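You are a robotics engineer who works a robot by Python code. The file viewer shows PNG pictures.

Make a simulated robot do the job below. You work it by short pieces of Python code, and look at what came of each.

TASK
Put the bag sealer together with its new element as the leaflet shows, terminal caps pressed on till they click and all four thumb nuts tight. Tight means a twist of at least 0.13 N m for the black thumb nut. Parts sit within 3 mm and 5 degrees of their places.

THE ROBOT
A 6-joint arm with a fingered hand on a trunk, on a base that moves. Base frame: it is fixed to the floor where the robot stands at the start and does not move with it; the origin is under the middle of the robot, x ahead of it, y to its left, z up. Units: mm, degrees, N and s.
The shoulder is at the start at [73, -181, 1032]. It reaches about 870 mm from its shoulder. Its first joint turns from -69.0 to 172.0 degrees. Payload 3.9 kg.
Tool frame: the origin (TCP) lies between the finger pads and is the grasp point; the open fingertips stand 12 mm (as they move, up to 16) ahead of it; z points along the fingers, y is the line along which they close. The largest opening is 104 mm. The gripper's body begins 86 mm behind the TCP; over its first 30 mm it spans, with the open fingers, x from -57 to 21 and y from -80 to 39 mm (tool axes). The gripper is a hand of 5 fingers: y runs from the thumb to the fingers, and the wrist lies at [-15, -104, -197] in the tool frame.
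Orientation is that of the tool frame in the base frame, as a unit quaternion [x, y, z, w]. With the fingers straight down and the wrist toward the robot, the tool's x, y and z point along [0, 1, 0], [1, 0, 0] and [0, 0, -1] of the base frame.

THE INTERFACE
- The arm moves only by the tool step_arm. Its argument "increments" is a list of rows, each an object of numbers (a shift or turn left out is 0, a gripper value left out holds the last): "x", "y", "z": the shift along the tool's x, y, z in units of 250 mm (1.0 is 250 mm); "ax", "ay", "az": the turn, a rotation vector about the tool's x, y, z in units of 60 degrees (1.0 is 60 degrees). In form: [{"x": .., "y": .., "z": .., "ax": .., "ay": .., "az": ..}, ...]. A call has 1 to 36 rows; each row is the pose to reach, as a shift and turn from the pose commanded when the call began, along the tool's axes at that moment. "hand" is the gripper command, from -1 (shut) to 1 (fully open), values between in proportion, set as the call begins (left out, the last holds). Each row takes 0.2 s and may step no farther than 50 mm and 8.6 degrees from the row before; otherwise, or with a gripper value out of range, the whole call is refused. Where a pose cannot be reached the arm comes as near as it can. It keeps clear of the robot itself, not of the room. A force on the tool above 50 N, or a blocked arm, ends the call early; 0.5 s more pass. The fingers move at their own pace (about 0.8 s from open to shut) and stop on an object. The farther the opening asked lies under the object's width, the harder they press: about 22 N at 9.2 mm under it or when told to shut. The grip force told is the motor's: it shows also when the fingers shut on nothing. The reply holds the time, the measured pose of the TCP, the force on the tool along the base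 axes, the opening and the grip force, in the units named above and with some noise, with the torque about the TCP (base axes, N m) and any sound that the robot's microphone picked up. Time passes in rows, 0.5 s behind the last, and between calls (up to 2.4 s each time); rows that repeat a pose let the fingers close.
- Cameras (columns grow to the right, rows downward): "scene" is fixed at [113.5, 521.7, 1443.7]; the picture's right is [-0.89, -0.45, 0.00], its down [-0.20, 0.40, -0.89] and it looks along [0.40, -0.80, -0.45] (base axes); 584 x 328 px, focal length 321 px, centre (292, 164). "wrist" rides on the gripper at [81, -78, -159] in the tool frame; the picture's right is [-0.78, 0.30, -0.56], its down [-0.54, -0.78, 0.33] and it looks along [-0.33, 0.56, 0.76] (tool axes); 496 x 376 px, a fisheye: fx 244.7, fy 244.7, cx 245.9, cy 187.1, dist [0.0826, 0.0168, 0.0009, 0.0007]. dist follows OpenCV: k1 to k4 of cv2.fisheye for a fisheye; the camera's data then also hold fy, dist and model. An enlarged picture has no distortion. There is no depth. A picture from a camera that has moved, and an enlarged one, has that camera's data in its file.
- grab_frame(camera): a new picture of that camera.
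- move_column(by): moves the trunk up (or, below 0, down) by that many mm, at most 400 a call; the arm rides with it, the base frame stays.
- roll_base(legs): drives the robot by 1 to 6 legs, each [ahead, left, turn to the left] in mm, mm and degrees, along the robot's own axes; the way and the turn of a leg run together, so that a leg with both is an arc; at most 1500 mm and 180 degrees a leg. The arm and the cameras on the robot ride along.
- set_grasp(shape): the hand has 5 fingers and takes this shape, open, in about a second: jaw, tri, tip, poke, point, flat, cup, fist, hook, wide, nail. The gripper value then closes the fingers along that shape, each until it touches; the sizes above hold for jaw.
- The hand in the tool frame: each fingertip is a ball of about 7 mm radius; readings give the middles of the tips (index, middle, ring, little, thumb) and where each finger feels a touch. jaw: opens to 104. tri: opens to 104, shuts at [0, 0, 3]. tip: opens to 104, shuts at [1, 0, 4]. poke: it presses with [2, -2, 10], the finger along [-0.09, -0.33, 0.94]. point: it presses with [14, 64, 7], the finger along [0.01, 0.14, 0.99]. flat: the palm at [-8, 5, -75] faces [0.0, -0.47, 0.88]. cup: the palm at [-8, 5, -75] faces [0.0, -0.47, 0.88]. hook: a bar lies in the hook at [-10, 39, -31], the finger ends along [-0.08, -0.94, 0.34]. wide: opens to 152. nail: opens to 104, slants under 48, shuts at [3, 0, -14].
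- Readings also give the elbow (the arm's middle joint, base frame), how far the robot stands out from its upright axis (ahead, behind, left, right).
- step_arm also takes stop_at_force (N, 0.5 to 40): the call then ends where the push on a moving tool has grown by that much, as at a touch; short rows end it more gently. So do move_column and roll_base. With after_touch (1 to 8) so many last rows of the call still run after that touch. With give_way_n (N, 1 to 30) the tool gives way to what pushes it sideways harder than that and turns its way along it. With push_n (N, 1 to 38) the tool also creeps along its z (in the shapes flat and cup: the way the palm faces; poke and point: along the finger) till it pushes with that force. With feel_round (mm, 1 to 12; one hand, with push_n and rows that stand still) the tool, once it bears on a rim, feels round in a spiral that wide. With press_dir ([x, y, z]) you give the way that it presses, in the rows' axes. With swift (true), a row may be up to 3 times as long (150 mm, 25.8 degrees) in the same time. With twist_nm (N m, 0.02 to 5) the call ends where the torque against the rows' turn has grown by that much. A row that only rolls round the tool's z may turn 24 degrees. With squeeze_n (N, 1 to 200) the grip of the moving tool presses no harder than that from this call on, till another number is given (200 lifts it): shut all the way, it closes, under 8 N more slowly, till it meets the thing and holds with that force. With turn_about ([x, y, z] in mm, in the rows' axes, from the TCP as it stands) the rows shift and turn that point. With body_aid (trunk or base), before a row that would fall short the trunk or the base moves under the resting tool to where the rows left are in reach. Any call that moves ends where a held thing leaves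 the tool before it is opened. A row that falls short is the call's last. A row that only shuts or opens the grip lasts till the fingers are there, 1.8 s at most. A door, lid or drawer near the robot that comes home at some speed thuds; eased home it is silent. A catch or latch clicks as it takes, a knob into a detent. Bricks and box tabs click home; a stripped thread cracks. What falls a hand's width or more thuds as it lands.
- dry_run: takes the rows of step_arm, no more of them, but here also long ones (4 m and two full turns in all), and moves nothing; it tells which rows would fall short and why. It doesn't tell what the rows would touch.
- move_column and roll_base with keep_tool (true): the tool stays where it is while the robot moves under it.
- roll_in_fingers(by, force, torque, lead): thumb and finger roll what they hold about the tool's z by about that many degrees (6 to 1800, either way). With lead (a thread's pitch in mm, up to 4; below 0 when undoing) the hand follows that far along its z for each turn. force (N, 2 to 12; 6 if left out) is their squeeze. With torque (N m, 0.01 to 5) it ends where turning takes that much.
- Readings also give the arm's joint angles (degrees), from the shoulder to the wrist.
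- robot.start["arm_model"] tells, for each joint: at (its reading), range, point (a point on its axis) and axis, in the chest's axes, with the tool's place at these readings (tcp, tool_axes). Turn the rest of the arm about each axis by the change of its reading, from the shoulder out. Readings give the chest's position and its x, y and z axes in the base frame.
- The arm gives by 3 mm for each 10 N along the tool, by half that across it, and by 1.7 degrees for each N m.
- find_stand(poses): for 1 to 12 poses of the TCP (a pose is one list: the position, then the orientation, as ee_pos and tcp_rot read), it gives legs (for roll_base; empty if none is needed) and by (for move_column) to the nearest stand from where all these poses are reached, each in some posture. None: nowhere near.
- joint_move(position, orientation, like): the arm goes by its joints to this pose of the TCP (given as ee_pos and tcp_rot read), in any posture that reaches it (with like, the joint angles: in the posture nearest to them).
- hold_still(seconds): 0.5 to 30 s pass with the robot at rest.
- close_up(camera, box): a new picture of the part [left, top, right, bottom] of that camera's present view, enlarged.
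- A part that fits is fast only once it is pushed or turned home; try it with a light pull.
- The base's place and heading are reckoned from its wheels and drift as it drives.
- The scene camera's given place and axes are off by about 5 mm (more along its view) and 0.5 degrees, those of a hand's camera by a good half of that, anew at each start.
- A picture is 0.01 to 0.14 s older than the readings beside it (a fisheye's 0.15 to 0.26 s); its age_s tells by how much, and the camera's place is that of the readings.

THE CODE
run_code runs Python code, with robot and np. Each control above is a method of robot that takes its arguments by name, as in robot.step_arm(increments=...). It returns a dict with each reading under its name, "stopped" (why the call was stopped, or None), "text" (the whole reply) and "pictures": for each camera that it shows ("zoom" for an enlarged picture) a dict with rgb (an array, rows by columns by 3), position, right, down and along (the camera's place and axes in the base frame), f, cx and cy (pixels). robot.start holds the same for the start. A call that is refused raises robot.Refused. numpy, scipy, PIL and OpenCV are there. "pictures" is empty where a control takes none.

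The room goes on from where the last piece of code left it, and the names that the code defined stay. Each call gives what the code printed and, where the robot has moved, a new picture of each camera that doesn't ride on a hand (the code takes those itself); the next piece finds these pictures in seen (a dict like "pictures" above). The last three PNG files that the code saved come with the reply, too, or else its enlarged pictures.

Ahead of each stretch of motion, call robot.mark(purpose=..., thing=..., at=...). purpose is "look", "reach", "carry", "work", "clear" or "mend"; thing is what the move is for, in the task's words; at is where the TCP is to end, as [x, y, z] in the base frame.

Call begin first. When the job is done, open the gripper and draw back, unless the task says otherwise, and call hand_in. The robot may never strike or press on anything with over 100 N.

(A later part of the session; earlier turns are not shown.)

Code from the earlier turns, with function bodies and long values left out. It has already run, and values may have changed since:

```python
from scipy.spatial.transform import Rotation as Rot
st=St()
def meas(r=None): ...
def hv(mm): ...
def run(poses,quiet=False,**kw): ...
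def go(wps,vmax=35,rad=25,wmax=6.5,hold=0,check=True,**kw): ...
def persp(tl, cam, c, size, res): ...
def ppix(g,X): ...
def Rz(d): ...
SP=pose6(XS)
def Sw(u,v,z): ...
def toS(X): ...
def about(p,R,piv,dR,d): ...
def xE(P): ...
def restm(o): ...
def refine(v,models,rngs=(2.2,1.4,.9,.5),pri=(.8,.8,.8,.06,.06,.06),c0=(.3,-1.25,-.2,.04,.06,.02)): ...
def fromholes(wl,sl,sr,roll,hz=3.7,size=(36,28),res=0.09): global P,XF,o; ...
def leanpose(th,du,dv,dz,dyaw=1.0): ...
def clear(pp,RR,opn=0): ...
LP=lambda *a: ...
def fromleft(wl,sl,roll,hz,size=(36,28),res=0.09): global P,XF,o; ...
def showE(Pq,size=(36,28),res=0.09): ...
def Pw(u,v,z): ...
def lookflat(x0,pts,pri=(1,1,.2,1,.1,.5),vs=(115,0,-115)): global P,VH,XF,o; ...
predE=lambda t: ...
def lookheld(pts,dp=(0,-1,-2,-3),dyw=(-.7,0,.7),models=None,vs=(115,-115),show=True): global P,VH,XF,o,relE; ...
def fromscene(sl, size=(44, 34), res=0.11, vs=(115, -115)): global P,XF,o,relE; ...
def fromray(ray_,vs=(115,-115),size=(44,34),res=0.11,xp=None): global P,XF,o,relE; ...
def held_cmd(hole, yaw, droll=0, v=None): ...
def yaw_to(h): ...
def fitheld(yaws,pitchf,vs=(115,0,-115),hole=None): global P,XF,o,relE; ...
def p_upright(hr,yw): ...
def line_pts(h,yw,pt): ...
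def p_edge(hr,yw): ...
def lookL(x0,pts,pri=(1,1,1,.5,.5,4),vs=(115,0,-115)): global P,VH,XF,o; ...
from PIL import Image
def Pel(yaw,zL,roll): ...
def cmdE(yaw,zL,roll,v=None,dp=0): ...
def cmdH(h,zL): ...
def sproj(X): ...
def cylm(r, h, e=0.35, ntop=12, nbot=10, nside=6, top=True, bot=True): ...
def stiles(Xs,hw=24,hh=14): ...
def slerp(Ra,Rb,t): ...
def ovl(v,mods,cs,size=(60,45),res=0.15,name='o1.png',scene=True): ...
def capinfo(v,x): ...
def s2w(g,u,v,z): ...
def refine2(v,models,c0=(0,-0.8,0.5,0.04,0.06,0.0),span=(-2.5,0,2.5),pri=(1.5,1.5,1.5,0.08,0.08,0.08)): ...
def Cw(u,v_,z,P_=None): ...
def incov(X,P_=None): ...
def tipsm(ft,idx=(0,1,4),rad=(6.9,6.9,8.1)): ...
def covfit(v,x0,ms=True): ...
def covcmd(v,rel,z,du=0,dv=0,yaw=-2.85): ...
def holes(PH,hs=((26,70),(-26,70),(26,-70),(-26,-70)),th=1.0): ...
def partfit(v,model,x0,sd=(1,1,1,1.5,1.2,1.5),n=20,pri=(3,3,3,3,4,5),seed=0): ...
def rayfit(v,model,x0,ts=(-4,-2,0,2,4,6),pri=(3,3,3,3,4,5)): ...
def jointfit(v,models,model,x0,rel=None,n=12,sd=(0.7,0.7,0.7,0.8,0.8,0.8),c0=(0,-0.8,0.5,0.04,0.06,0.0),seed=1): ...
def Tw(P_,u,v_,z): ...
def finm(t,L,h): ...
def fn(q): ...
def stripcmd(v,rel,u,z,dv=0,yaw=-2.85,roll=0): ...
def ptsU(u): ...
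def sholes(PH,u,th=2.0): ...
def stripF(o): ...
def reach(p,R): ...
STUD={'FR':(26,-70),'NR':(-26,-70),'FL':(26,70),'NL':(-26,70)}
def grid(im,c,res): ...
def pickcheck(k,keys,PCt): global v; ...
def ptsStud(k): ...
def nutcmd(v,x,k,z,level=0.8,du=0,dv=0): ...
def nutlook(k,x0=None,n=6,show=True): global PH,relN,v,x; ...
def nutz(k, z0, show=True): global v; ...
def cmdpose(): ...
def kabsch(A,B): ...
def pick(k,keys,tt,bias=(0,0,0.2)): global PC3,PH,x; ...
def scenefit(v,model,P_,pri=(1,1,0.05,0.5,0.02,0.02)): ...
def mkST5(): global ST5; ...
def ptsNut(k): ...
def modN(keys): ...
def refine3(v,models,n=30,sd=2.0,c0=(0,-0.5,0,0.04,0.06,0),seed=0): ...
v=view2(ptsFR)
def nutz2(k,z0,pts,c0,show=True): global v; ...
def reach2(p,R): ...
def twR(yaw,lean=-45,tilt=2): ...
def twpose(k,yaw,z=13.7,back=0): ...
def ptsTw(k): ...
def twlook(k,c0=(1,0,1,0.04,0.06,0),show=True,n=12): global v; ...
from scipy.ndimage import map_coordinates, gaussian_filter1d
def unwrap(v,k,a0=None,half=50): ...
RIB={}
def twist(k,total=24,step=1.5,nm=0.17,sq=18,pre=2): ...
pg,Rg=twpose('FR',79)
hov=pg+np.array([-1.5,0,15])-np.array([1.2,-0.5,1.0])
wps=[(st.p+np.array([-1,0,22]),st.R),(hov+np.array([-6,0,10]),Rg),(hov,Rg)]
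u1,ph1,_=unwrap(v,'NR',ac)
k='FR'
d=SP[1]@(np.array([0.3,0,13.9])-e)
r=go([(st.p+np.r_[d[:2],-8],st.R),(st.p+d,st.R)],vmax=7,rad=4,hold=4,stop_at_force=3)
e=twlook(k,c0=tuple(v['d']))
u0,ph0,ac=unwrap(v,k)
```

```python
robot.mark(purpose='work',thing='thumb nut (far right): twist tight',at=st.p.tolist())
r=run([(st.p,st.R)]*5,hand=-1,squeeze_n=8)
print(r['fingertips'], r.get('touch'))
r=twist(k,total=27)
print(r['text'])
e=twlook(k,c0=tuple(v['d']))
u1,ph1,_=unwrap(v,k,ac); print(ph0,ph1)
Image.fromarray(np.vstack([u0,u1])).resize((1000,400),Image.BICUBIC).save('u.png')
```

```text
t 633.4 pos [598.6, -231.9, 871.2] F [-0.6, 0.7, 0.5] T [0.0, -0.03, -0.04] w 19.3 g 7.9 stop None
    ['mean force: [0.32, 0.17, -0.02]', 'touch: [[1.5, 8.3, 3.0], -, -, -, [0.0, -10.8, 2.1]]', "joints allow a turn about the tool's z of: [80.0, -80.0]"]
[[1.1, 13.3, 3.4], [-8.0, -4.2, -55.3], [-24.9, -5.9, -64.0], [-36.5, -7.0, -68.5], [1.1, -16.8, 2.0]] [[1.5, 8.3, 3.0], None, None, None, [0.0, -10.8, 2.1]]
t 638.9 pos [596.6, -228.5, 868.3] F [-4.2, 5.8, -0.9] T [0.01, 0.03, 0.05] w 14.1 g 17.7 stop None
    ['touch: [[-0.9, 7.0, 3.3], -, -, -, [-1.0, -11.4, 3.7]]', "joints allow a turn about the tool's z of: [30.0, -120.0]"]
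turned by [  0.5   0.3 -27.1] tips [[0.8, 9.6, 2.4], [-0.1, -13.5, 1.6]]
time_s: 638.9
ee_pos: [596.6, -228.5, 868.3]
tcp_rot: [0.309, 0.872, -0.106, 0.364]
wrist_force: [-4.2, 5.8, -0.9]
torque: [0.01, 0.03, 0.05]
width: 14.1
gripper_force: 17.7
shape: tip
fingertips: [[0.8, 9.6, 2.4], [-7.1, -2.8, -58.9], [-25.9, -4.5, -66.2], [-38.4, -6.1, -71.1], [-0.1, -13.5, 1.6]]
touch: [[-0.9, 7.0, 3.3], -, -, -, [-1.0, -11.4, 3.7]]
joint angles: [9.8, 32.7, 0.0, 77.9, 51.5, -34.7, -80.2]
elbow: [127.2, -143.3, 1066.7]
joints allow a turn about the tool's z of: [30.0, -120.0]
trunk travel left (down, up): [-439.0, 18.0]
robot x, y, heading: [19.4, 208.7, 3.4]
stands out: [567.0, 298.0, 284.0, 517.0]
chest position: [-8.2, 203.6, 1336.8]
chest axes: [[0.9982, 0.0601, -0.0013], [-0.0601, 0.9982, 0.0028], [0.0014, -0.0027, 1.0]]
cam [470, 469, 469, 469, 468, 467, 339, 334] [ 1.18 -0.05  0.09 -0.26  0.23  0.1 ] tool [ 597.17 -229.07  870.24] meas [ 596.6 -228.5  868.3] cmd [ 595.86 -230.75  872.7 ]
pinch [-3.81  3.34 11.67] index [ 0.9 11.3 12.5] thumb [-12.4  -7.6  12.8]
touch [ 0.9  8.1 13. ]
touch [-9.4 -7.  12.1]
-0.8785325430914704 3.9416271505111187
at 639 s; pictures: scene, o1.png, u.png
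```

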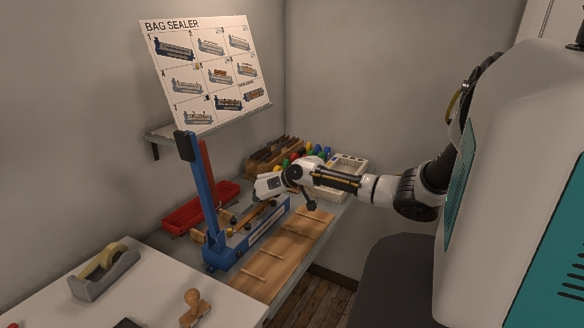

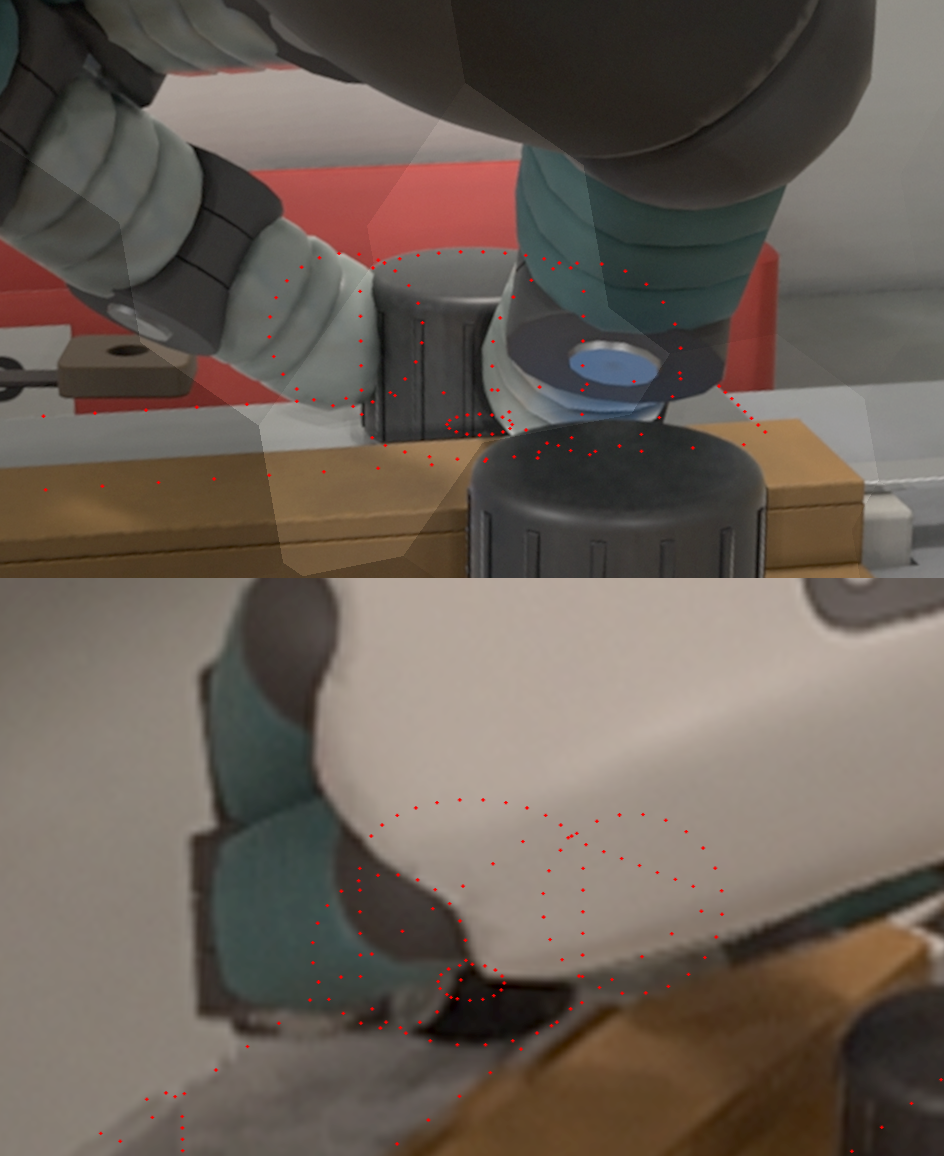

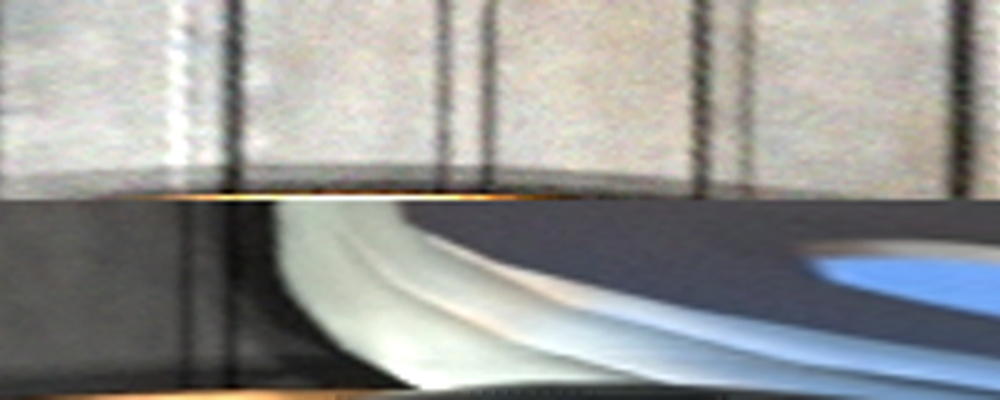

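```python
def cpose(k,yaw,err,z=14.0):
    p,R=twpose(k,yaw,z); return p-np.array(err,float),R
robot.mark(purpose='mend',thing='thumb nut (far right): grip anew, centred',at=twpose(k,77)[0].tolist())
p1,R1=cpose(k,62,(3.6,0,-1.6),14.3)
ps=[(st.p+(p1-st.p)*t,slerp(st.R,R1,t)) for t in (0.33,0.67,1)]
r=run(ps,squeeze_n=3)
ps=[cpose(k,y,(4.6,-0.8,-0.6),14.3) for y in (67,72,77,80)]+[cpose(k,78.5,(3.6,0,-1.2),14.2),cpose(k,77,(3.0,0.4,-1.5),14.0)]
ps+=[ps[-1]]*4
r=run(ps,hand=hv(26),squeeze_n=8)
e=twlook(k,c0=(1,0,1,-0.2,0.2,0))
u1,ph1,_=unwrap(v,k,ac)
Image.fromarray(np.vstack([u0,u1])).resize((1000,400),Image.BICUBIC).save('u.png')
```

```text
t 640.0 pos [596.5, -232.1, 871.5] F [-5.0, 4.0, -1.7] T [0.01, 0.05, 0.05] w 14.1 g 3.3 stop None
    ['touch: [[0.6, 9.2, 3.7], -, -, -, [-0.2, -10.1, 2.9]]', "joints allow a turn about the tool's z of: [40.0, -100.0]"]
t 642.3 pos [600.4, -233.8, 872.7] F [0.3, -0.2, 0.1] T [0.0, 0.01, 0.01] w 28.6 g 0.1 stop None
    ['mean force: [-0.01, 0.09, -0.07]', "joints allow a turn about the tool's z of: [70.0, -80.0]"]
cam [525, 525, 525, 525, 524, 524, 524, 350] [ 2.44  0.36  1.17 -0.2   0.11 -0.19] tool [ 602.84 -233.99  874.18] meas [ 600.4 -233.8  872.7] cmd [ 597.6  -233.8   874.09]
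pinch [ 2.29 -0.46 15.59] index [ 6.4 20.5 16.7] thumb [ -1.6 -21.8  14.9]
at 642 s; pictures: scene, o1.png, u.png
```

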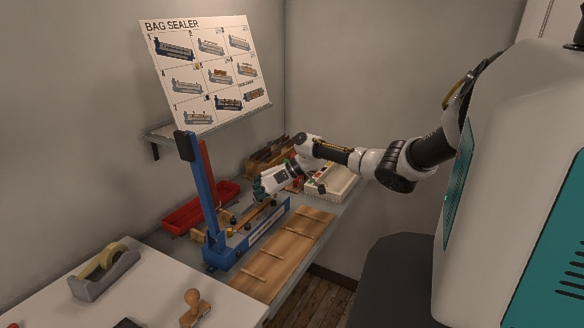

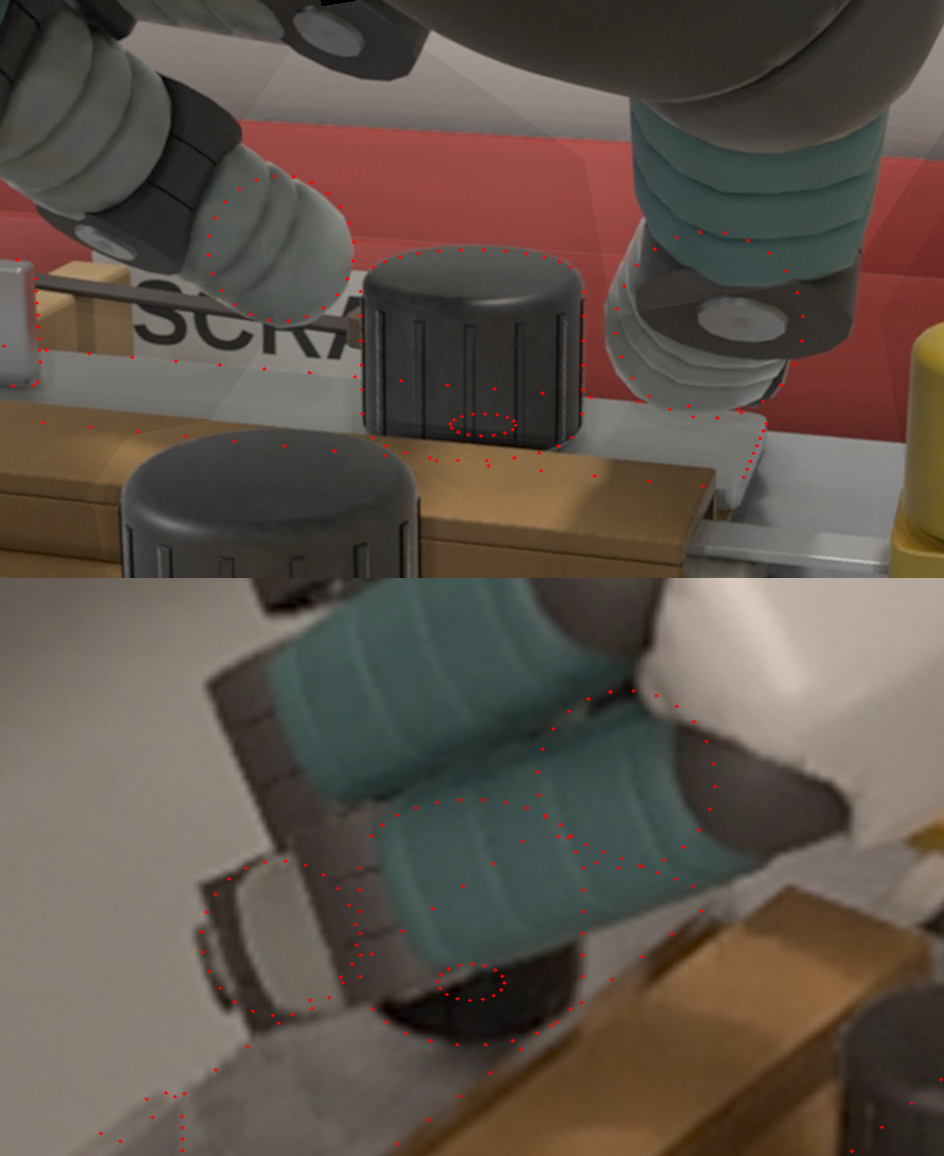

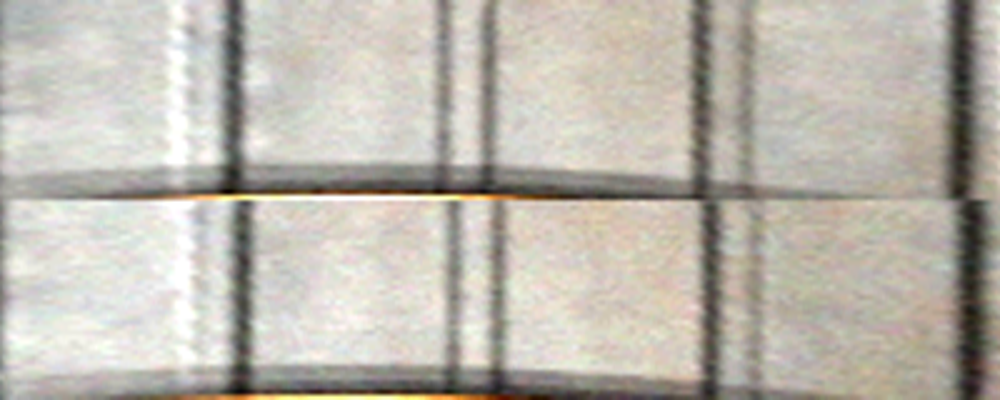

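```python
d=SP[1]@(np.array([0.2,0,13.8])-e)
robot.mark(purpose='reach',thing='thumb nut (far right)',at=(st.p+d).tolist())
r=run([(st.p+d,st.R)]*5)
e=twlook(k,c0=tuple(v['d']),show=False)
def tq(n=12):
    F=[];T=[]
    for i in range(n):
        g=robot.grab_frame(camera='scene')
        if 'torque' not in g: print(g.keys()); return
        F.append(g['wrist_force']);T.append(g['torque'])
    F=np.array(F);T=np.array(T); print('t',g['time_s'],'F',F.mean(0).round(2),'T',T.mean(0).round(3),'sd',T.std(0).round(3))
    return F.mean(0),T.mean(0)
b0=tq()
```

```text
t 643.4 pos [598.9, -233.1, 870.2] F [0.2, 0.3, -0.7] T [-0.01, 0.0, -0.02] w 28.6 g 0.0 stop None
    ['mean force: [-0.26, 0.1, -0.06]', "joints allow a turn about the tool's z of: [70.0, -80.0]"]
cam [528, 528, 528, 526, 526, 526, 526, 526] [ 2.36  0.55  2.76 -0.26  0.11 -0.03] tool [ 601.45 -233.79  871.58] meas [ 598.9 -233.1  870.2] cmd [ 595.54 -233.23  872.29]
pinch [ 0.88 -0.33 12.99] index [ 5.  20.7 14.1] thumb [ -3.1 -21.7  12.3]
dict_keys(['stopped', 'text', 'taken', 'pictures'])
at 643 s; pictures: scene, 3357_zoom.png, 3358_zoom.png, 3359_zoom.png
```

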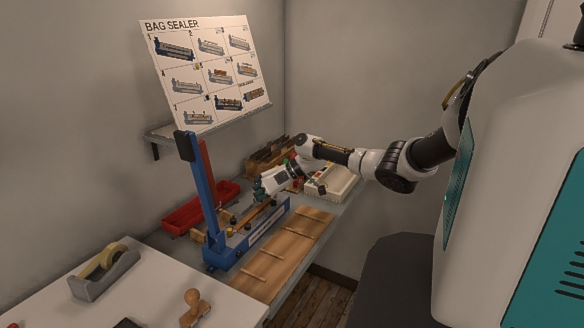

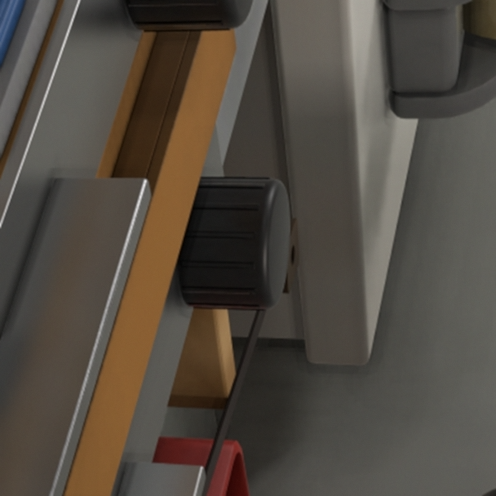

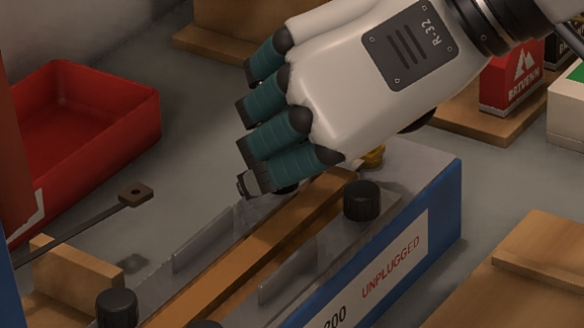

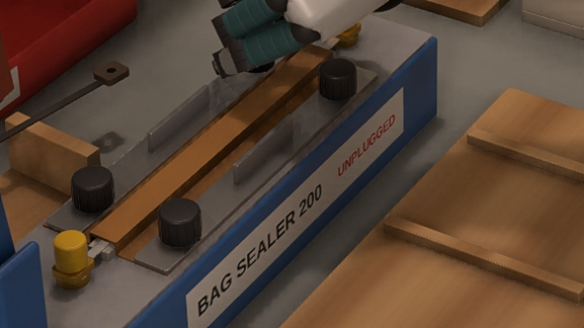

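```python
robot.mark(purpose='work',thing='thumb nut (far right): twist tight',at=st.p.tolist())
r=run([(st.p,st.R)]*4,hand=-1,squeeze_n=8)
print(r['fingertips'])
def twist2(k,total=10,step=1.0,nm=0.16,sq=200,pre=3,ff=(0.08,-0.03,0.08),piv=None):
    global PIV
    a,b=STUD[k]; tp,tR=v['tool']
    PIV=st.p+(Sw(a,b,14)-tp) if piv is None else piv
    p0,R0_=st.p.copy(),st.R.copy()
    ps=[(p0,R0_)]*pre+[about(p0,R0_,PIV,Rz(-t),np.array(ff)*t) for t in np.arange(step,total+0.01,step)]
    r=run(ps,squeeze_n=sq,twist_nm=nm)
    pm,Rm=meas(r); print('turned by',np.degrees(Rot.from_matrix(Rm@R0_.T).as_rotvec()).round(1),'tips',np.array(r['fingertips'])[[0,4]].tolist())
    return r
r=twist2(k)
print(r['text'])
e=twlook(k,c0=tuple(v['d']))
u1,ph1,_=unwrap(v,k,ac)
Image.fromarray(np.vstack([u0,u1])).resize((1000,400),Image.BICUBIC).save('u.png')
```

```text
t 645.6 pos [599.0, -233.3, 869.8] F [-0.8, -0.9, -0.5] T [-0.01, -0.02, -0.02] w 15.6 g 6.2 stop None
    ['mean force: [-0.27, -0.5, -0.01]', 'touch: [[-0.2, 10.1, 2.5], -, -, -, [0.2, -10.5, 3.0]]', "joints allow a turn about the tool's z of: [70.0, -80.0]"]
[[0.6, 14.7, 3.5], [-7.8, -3.0, -55.7], [-25.2, -5.8, -62.7], [-36.1, -6.1, -68.2], [0.0, -16.1, 2.8]]
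t 649.4 pos [600.1, -234.4, 869.7] F [-0.6, 2.9, -10.8] T [-0.06, 0.04, 0.11] w 12.8 g 21.8 stop None
    ['touch: [[0.6, 8.5, 3.0], -, -, -, [-0.5, -9.1, 1.7]]', "joints allow a turn about the tool's z of: [50.0, -100.0]"]
turned by [ 0.2  0.1 -9.8] tips [[1.9, 13.1, 3.2], [1.4, -14.1, 2.8]]
time_s: 649.4
ee_pos: [600.1, -234.4, 869.7]
tcp_rot: [0.19, 0.905, -0.058, 0.377]
wrist_force: [-0.6, 2.9, -10.8]
torque: [-0.06, 0.04, 0.11]
width: 12.8
gripper_force: 21.8
shape: tip
fingertips: [[1.9, 13.1, 3.2], [-8.6, -2.2, -59.3], [-25.2, -3.3, -66.9], [-37.5, -5.2, -71.3], [1.4, -14.1, 2.8]]
touch: [[0.6, 8.5, 3.0], -, -, -, [-0.5, -9.1, 1.7]]
joint angles: [15.1, 38.3, 0.0, 69.0, 79.1, -44.7, -110.3]
elbow: [148.1, -168.1, 1090.9]
joints allow a turn about the tool's z of: [50.0, -100.0]
trunk travel left (down, up): [-439.0, 18.0]
robot x, y, heading: [19.5, 208.7, 3.4]
stands out: [570.0, 297.0, 284.0, 576.0]
chest position: [-6.6, 202.5, 1337.3]
chest axes: [[0.9982, 0.0601, -0.003], [-0.0601, 0.9982, 0.0043], [0.0032, -0.0041, 1.0]]
cam [477, 477, 477, 477, 476, 331, 311, 303] [ 1.43  0.48  0.61 -0.17 -0.24 -0.41] tool [ 601.45 -233.95  871.03] meas [ 600.1 -234.4  869.7] cmd [ 596.3  -233.33  873.09]
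pinch [ 0.84 -0.85 12.44] index [ 4.3 11.5 12. ] thumb [ -5.  -14.   11.8]
touch [ 3.5  6.9 12.9]
touch [-2.7 -9.6 14.1]
at 649 s; pictures: scene, o1.png, u.png
```

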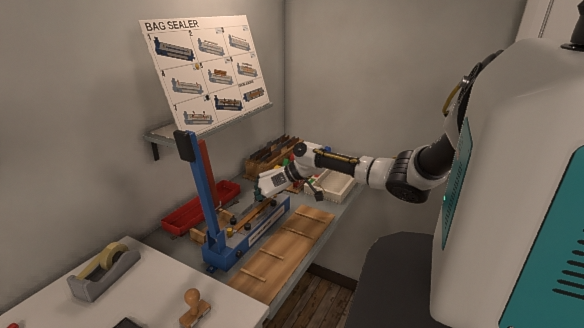

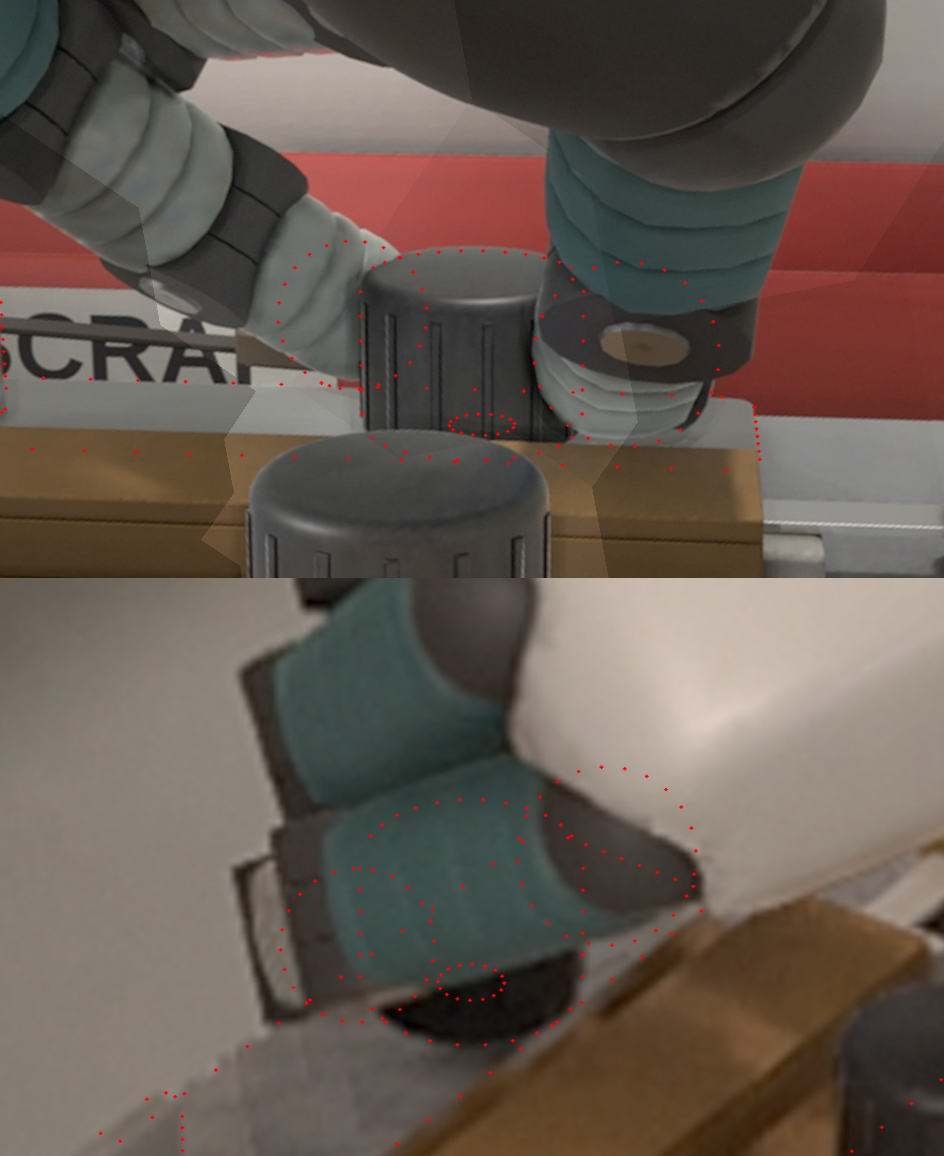

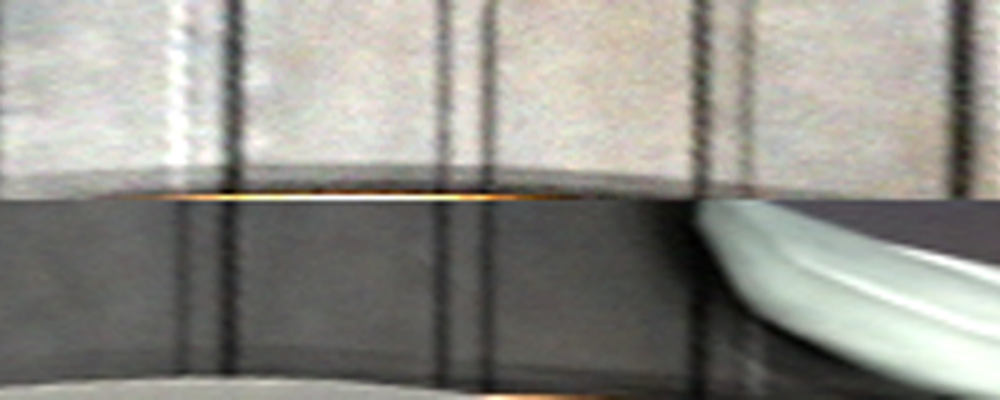

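```python
r=twist2(k,total=10,step=1.0,nm=0.07,pre=0,ff=(0.03,0.03,-0.17))
print(r['text'])
e=twlook(k,c0=tuple(v['d']))
u1,ph1,_=unwrap(v,k,ac)
Image.fromarray(np.vstack([u0,u1])).resize((1000,400),Image.BICUBIC).save('u.png')
```

```text
t 651.6 pos [600.7, -233.4, 869.7] F [-1.6, -0.8, -5.0] T [0.02, 0.0, 0.14] w 12.7 g 21.7 stop None
    ['touch: [[0.6, 9.2, 2.2], -, -, -, [-0.6, -10.3, 1.8]]', "joints allow a turn about the tool's z of: [30.0, -110.0]"]
turned by [ 0.3  0.1 -9.8] tips [[0.2, 11.9, 3.1], [-0.2, -13.4, 3.6]]
time_s: 651.6
ee_pos: [600.7, -233.4, 869.7]
tcp_rot: [0.268, 0.885, -0.09, 0.37]
wrist_force: [-1.6, -0.8, -5.0]
torque: [0.02, 0.0, 0.14]
width: 12.7
gripper_force: 21.7
shape: tip
fingertips: [[0.2, 11.9, 3.1], [-8.6, -2.2, -59.3], [-25.2, -3.3, -66.9], [-37.5, -5.2, -71.3], [-0.2, -13.4, 3.6]]
touch: [[0.6, 9.2, 2.2], -, -, -, [-0.6, -10.3, 1.8]]
joint angles: [11.7, 35.0, 0.0, 75.1, 62.3, -37.3, -91.3]
elbow: [137.0, -154.2, 1075.9]
joints allow a turn about the tool's z of: [30.0, -110.0]
trunk travel left (down, up): [-439.0, 18.0]
robot x, y, heading: [19.5, 208.6, 3.4]
stands out: [571.0, 297.0, 284.0, 541.0]
chest position: [-7.6, 202.4, 1336.7]
chest axes: [[0.9982, 0.06, -0.0022], [-0.06, 0.9982, 0.0042], [0.0024, -0.004, 1.0]]
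cam [500, 500, 500, 488, 487, 485, 485, 322] [ 1.79  3.02  0.72  0.36  0.16 -0.35] tool [ 602.09 -233.61  870.88] meas [ 600.7 -233.4  869.7] cmd [ 596.52 -232.83  871.39]
pinch [ 1.4  -0.78 12.29] index [ 7.2  9.2 13.1] thumb [ -4.7 -13.1  12.1]
touch [ 5.1  7.3 13.4]
touch [ -4.  -10.   13.8]
at 652 s; pictures: scene, o1.png, u.png
```

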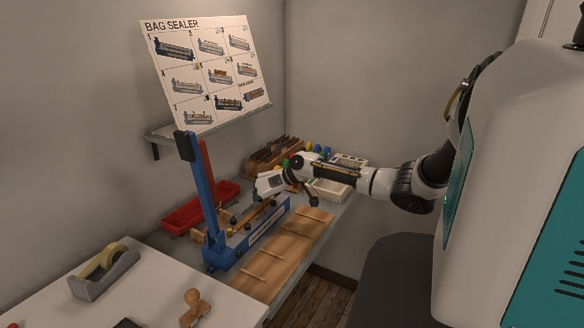

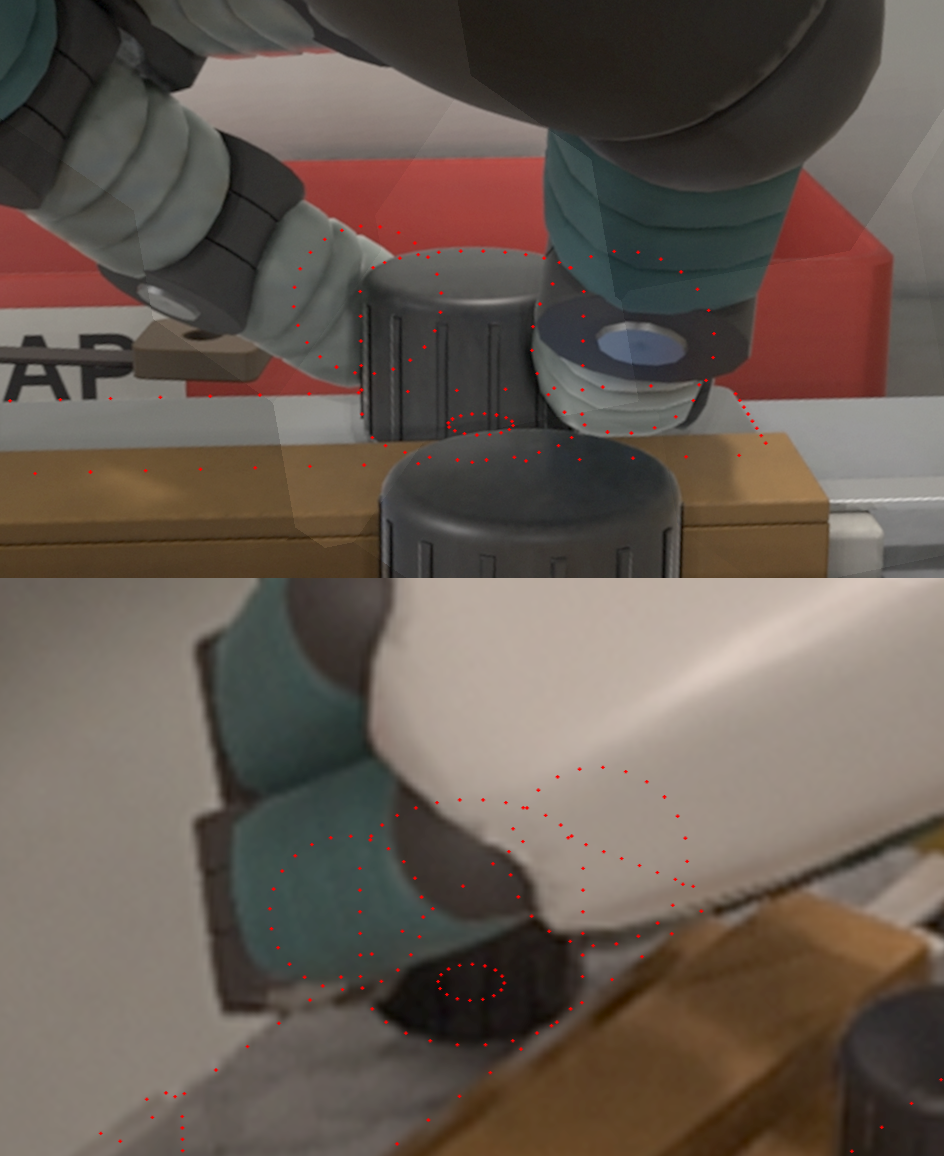

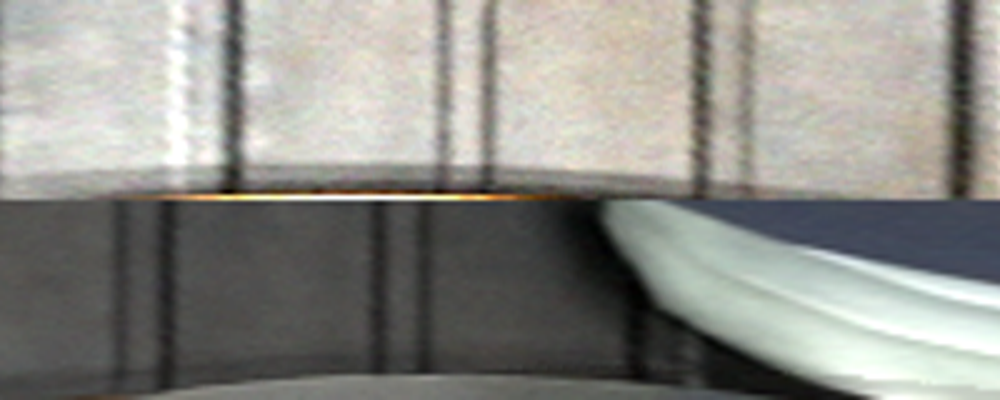

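```python
r=twist2(k,total=15,step=1.25,nm=0.05,pre=0,ff=(0.0,0.02,-0.03))
print(r['text'])
e=twlook(k,c0=tuple(v['d']))
u2,ph2,_=unwrap(v,k,ac)
Image.fromarray(np.vstack([u0,u1,u2])).resize((1000,450),Image.BICUBIC).save('u.png')
```

```text
t 653.3 pos [600.2, -233.7, 869.4] F [2.1, 0.9, -1.5] T [0.03, -0.03, 0.09] w 12.7 g 21.6 stop stopped in row 5: the torque grew by the amount asked; the commanded pose is now the measured one
    ['touch: [[0.6, 9.0, 4.0], -, -, -, [0.6, -10.2, 2.8]]', "joints allow a turn about the tool's z of: [30.0, -120.0]", 'stopped in row 5: the torque grew by the amount asked; the commanded pose is now the measured one']
turned by [ 0.5 -0.  -4.1] tips [[0.7, 12.5, 2.9], [-0.2, -13.4, 3.6]]
time_s: 653.3
ee_pos: [600.2, -233.7, 869.4]
tcp_rot: [0.302, 0.874, -0.103, 0.367]
wrist_force: [2.1, 0.9, -1.5]
torque: [0.03, -0.03, 0.09]
width: 12.7
gripper_force: 21.6
shape: tip
fingertips: [[0.7, 12.5, 2.9], [-8.6, -2.2, -59.3], [-25.2, -3.3, -66.9], [-37.5, -5.2, -71.3], [-0.2, -13.4, 3.6]]
touch: [[0.6, 9.0, 4.0], -, -, -, [0.6, -10.2, 2.8]]
joint angles: [10.7, 33.3, 0.0, 76.6, 54.4, -35.0, -83.2]
elbow: [130.8, -146.4, 1071.4]
joints allow a turn about the tool's z of: [30.0, -120.0]
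trunk travel left (down, up): [-439.0, 18.0]
robot x, y, heading: [19.5, 208.7, 3.4]
stands out: [572.0, 297.0, 284.0, 526.0]
chest position: [-6.5, 203.4, 1337.0]
chest axes: [[0.9982, 0.06, -0.0023], [-0.06, 0.9982, 0.0037], [0.0025, -0.0035, 1.0]]
stopped in row 5: the torque grew by the amount asked; the commanded pose is now the measured one
cam [466, 462, 445, 398, 369, 359, 336, 326] [ 2.23 -1.63  1.16 -0.23  0.14 -0.03] tool [ 601.5  -233.73  870.6 ] meas [ 600.2 -233.7  869.4] cmd [ 600.2 -233.7  869.4]
pinch [ 0.77 -1.08 12.01] index [ 7.4  9.2 12.7] thumb [ -6.3 -12.8  11.8]
touch [ 6.1  5.8 11.8]
touch [-5.5 -9.6 12. ]
at 653 s; pictures: scene, o1.png, u.png
```

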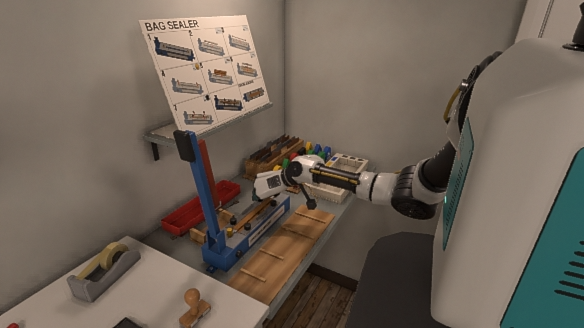

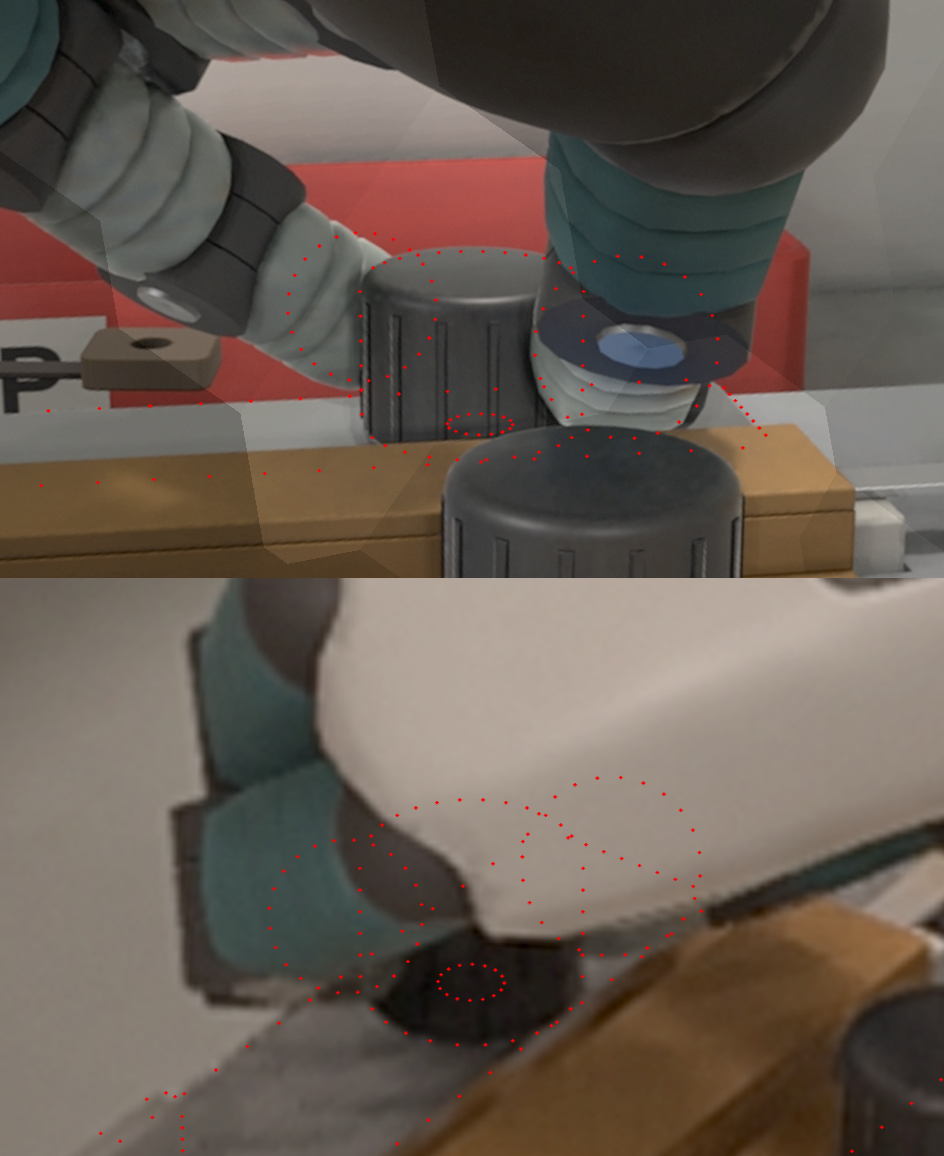

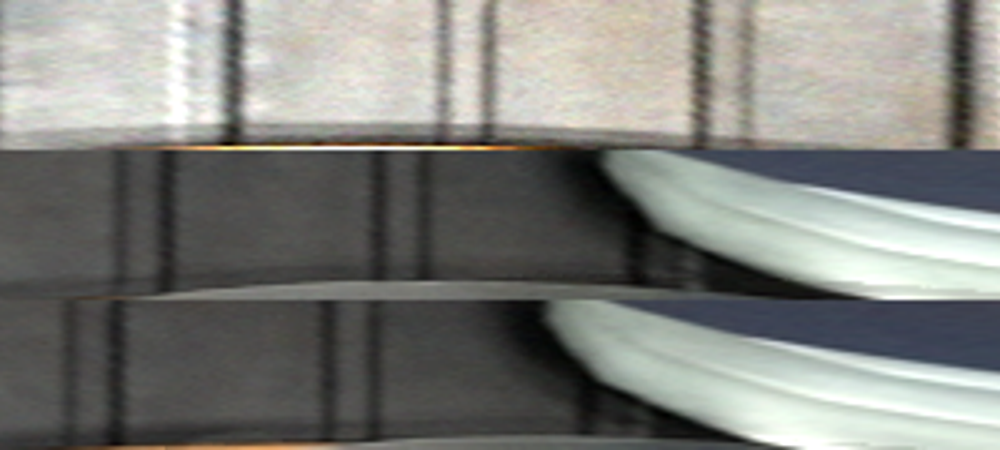

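```python
r=twist2(k,total=8,step=1.0,nm=0.14,pre=0,ff=(0.05,0.02,0.0))
e=twlook(k,c0=(1.5,0,1,-0.2,0.1,0),show=False)
u3,ph3,_=unwrap(v,k,ac)
Image.fromarray(np.vstack([u0,u1,u2,u3])).resize((1000,480),Image.BICUBIC).save('u.png')
```

```text
t 656.0 pos [600.5, -233.2, 869.4] F [0.0, 1.2, -2.8] T [-0.05, 0.03, 0.24] w 11.6 g 22.0 stop None
    ['touch: [[0.0, 9.2, 3.8], -, -, -, [0.9, -9.2, 2.2]]', "joints allow a turn about the tool's z of: [20.0, -140.0]"]
turned by [-0.3  0.2 -7.6] tips [[1.1, 13.5, 3.1], [-0.2, -13.4, 3.6]]
cam [446, 445, 445, 445, 444, 444, 444, 300] [ 2.81 -0.55  2.04 -0.22  0.13 -0.05] tool [ 601.72 -233.31  870.47] meas [ 600.5 -233.2  869.4] cmd [ 600.57 -233.39  869.4 ]
pinch [ 0.85 -0.88 11.88] index [ 9.3  9.3 12.1] thumb [ -7.7 -11.6  11.8]
touch [ 7.4  5.2 12.3]
touch [-6.3 -7.3 12.1]
at 656 s; pictures: scene, u.png
```

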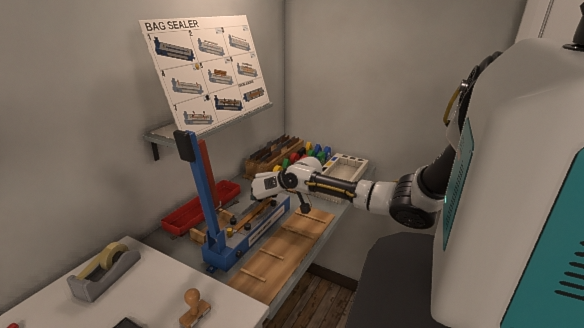

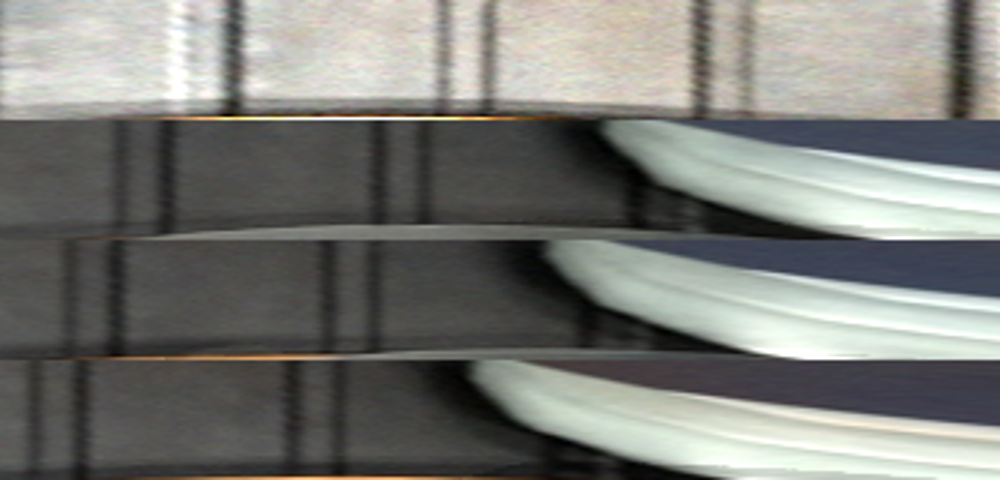

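```python
robot.mark(purpose='clear',thing='thumb nut (far right)',at=(st.p+[0,0,12]).tolist())
p0,R0_=st.p.copy(),st.R.copy()
r=run([(p0,R0_),(p0,R0_),(p0+[0,0,4],R0_),(p0+[0,0,11],R0_)],hand=hv(20.5),squeeze_n=8)
k='FL'
pg,Rg=cpose(k,80,(1.6,0,1.2),z=13.3)
ph=pg+[-1,0,13]
robot.mark(purpose='reach',thing='thumb nut (far left)',at=ph.tolist())
r=go([(st.p+[0,8,12],slerp(st.R,Rg,0.15)),(ph+[0,-14,10],Rg),(ph,Rg)],vmax=25,rad=12,hold=5,hand=hv(26),stop_at_force=None) if False else go([(st.p+[0,8,12],slerp(st.R,Rg,0.15)),(ph+[0,-14,10],Rg),(ph,Rg)],vmax=25,rad=12,hold=5,hand=hv(26))
e=twlook(k,c0=(2,0,1.5,-0.1,0.1,0))
```

```text
t 657.8 pos [599.0, -233.8, 879.2] F [0.4, -0.8, -0.1] T [0.04, 0.03, 0.02] w 21.3 g 0.1 stop None
    ["joints allow a turn about the tool's z of: [20.0, -140.0]"]
t 660.7 pos [604.3, -94.5, 884.6] F [-1.0, 0.8, -0.3] T [0.02, -0.02, 0.02] w 25.3 g 0.1 stop None
    ['mean force: [0.09, 0.09, -0.09]', "joints allow a turn about the tool's z of: [60.0, -90.0]"]
cam [347, 347, 346, 346, 346, 345, 345, 344] [ 1.42 -0.73  1.88 -0.45  0.1  -0.28] tool [605.68 -95.11 885.21] meas [604.3 -94.5 884.6] cmd [604.97 -93.67 883.65]
pinch [-1.73 -1.58 26.68] index [ 1.3 17.3 27.1] thumb [ -4.3 -22.9  27. ]
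at 661 s; pictures: scene, o1.png
```

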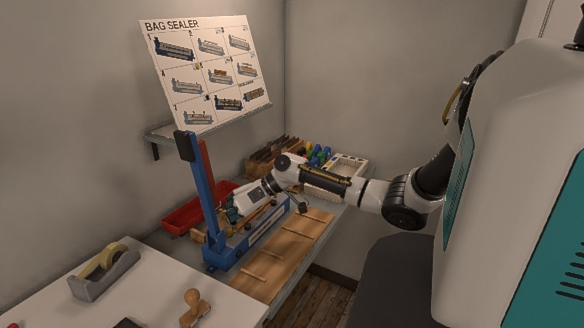

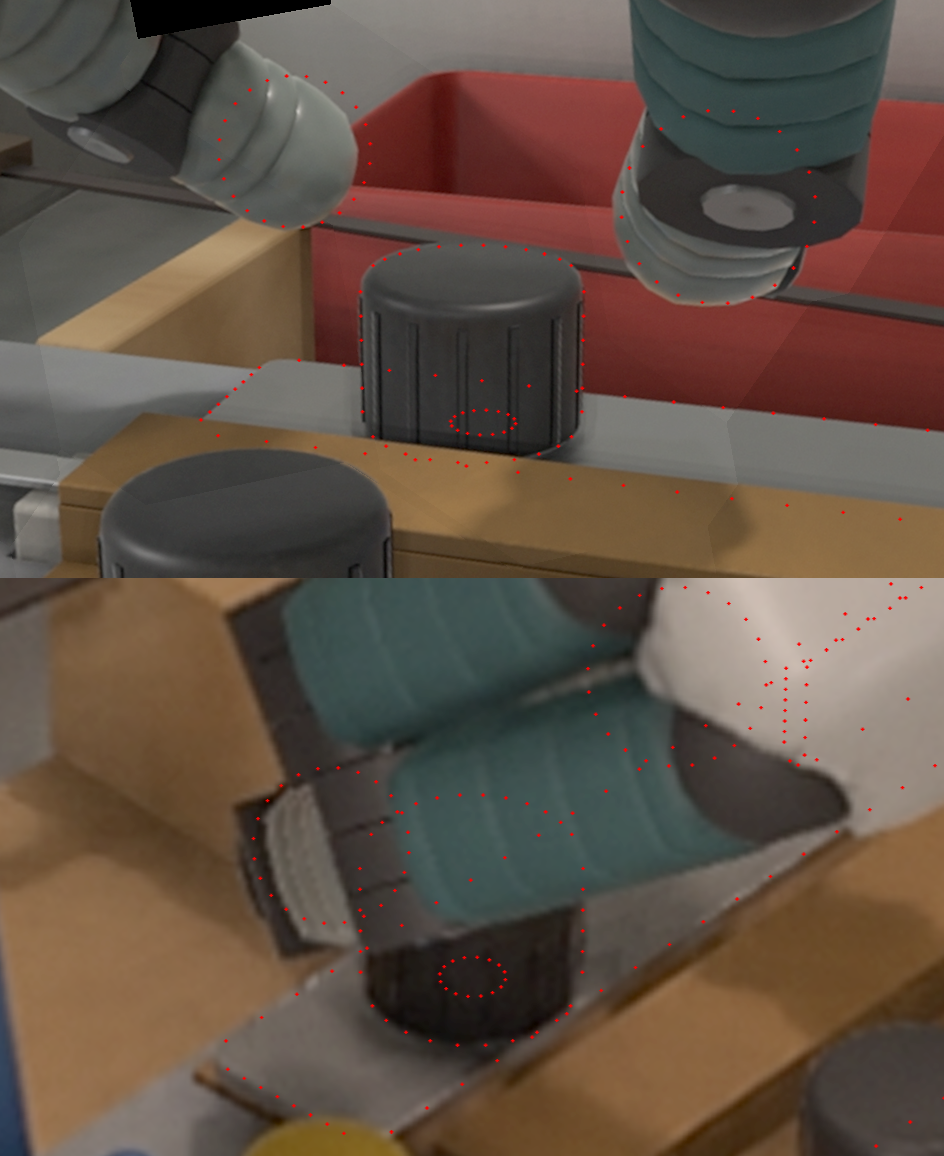

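```python
d=SP[1]@(np.array([0.7,-0.4,13.1])-e)
robot.mark(purpose='reach',thing='thumb nut (far left)',at=(st.p+d).tolist())
r=go([(st.p+np.r_[d[:2],-7],st.R),(st.p+d,st.R)],vmax=7,rad=4,hold=4,stop_at_force=3)
e=twlook(k,c0=tuple(v['d']))
u0,ph0,ac=unwrap(v,k)
z=robot.close_up(camera='scene',box=[170,150,330,280]); Image.fromarray(z['pictures']['zoom']['rgb']).resize((1000,int(1000*z['pictures']['zoom']['rgb'].shape[0]/z['pictures']['zoom']['rgb'].shape[1])),Image.BICUBIC).save('s.png')
w=robot.grab_frame(camera='wrist'); Image.fromarray(w['pictures']['wrist']['rgb']).resize((992,752),Image.BICUBIC).save('w.png')
```

```text
t 662.7 pos [608.5, -92.4, 870.9] F [0.1, 0.5, 0.2] T [-0.03, 0.0, 0.01] w 25.3 g 0.1 stop None
    ['mean force: [-0.14, -0.08, 0.05]', "joints allow a turn about the tool's z of: [60.0, -90.0]"]
cam [348, 348, 348, 348, 348, 348, 348, 287] [ 2.19 -0.2   1.73 -0.45  0.01 -0.23] tool [610.02 -93.15 872.07] meas [608.5 -92.4 870.9] cmd [607.51 -92.62 870.09]
pinch [ 2.45  0.6  13.52] index [ 5.5 19.5 13.9] thumb [ -0.2 -20.8  13.8]
at 663 s; pictures: scene, o1.png, s.png, w.png
```

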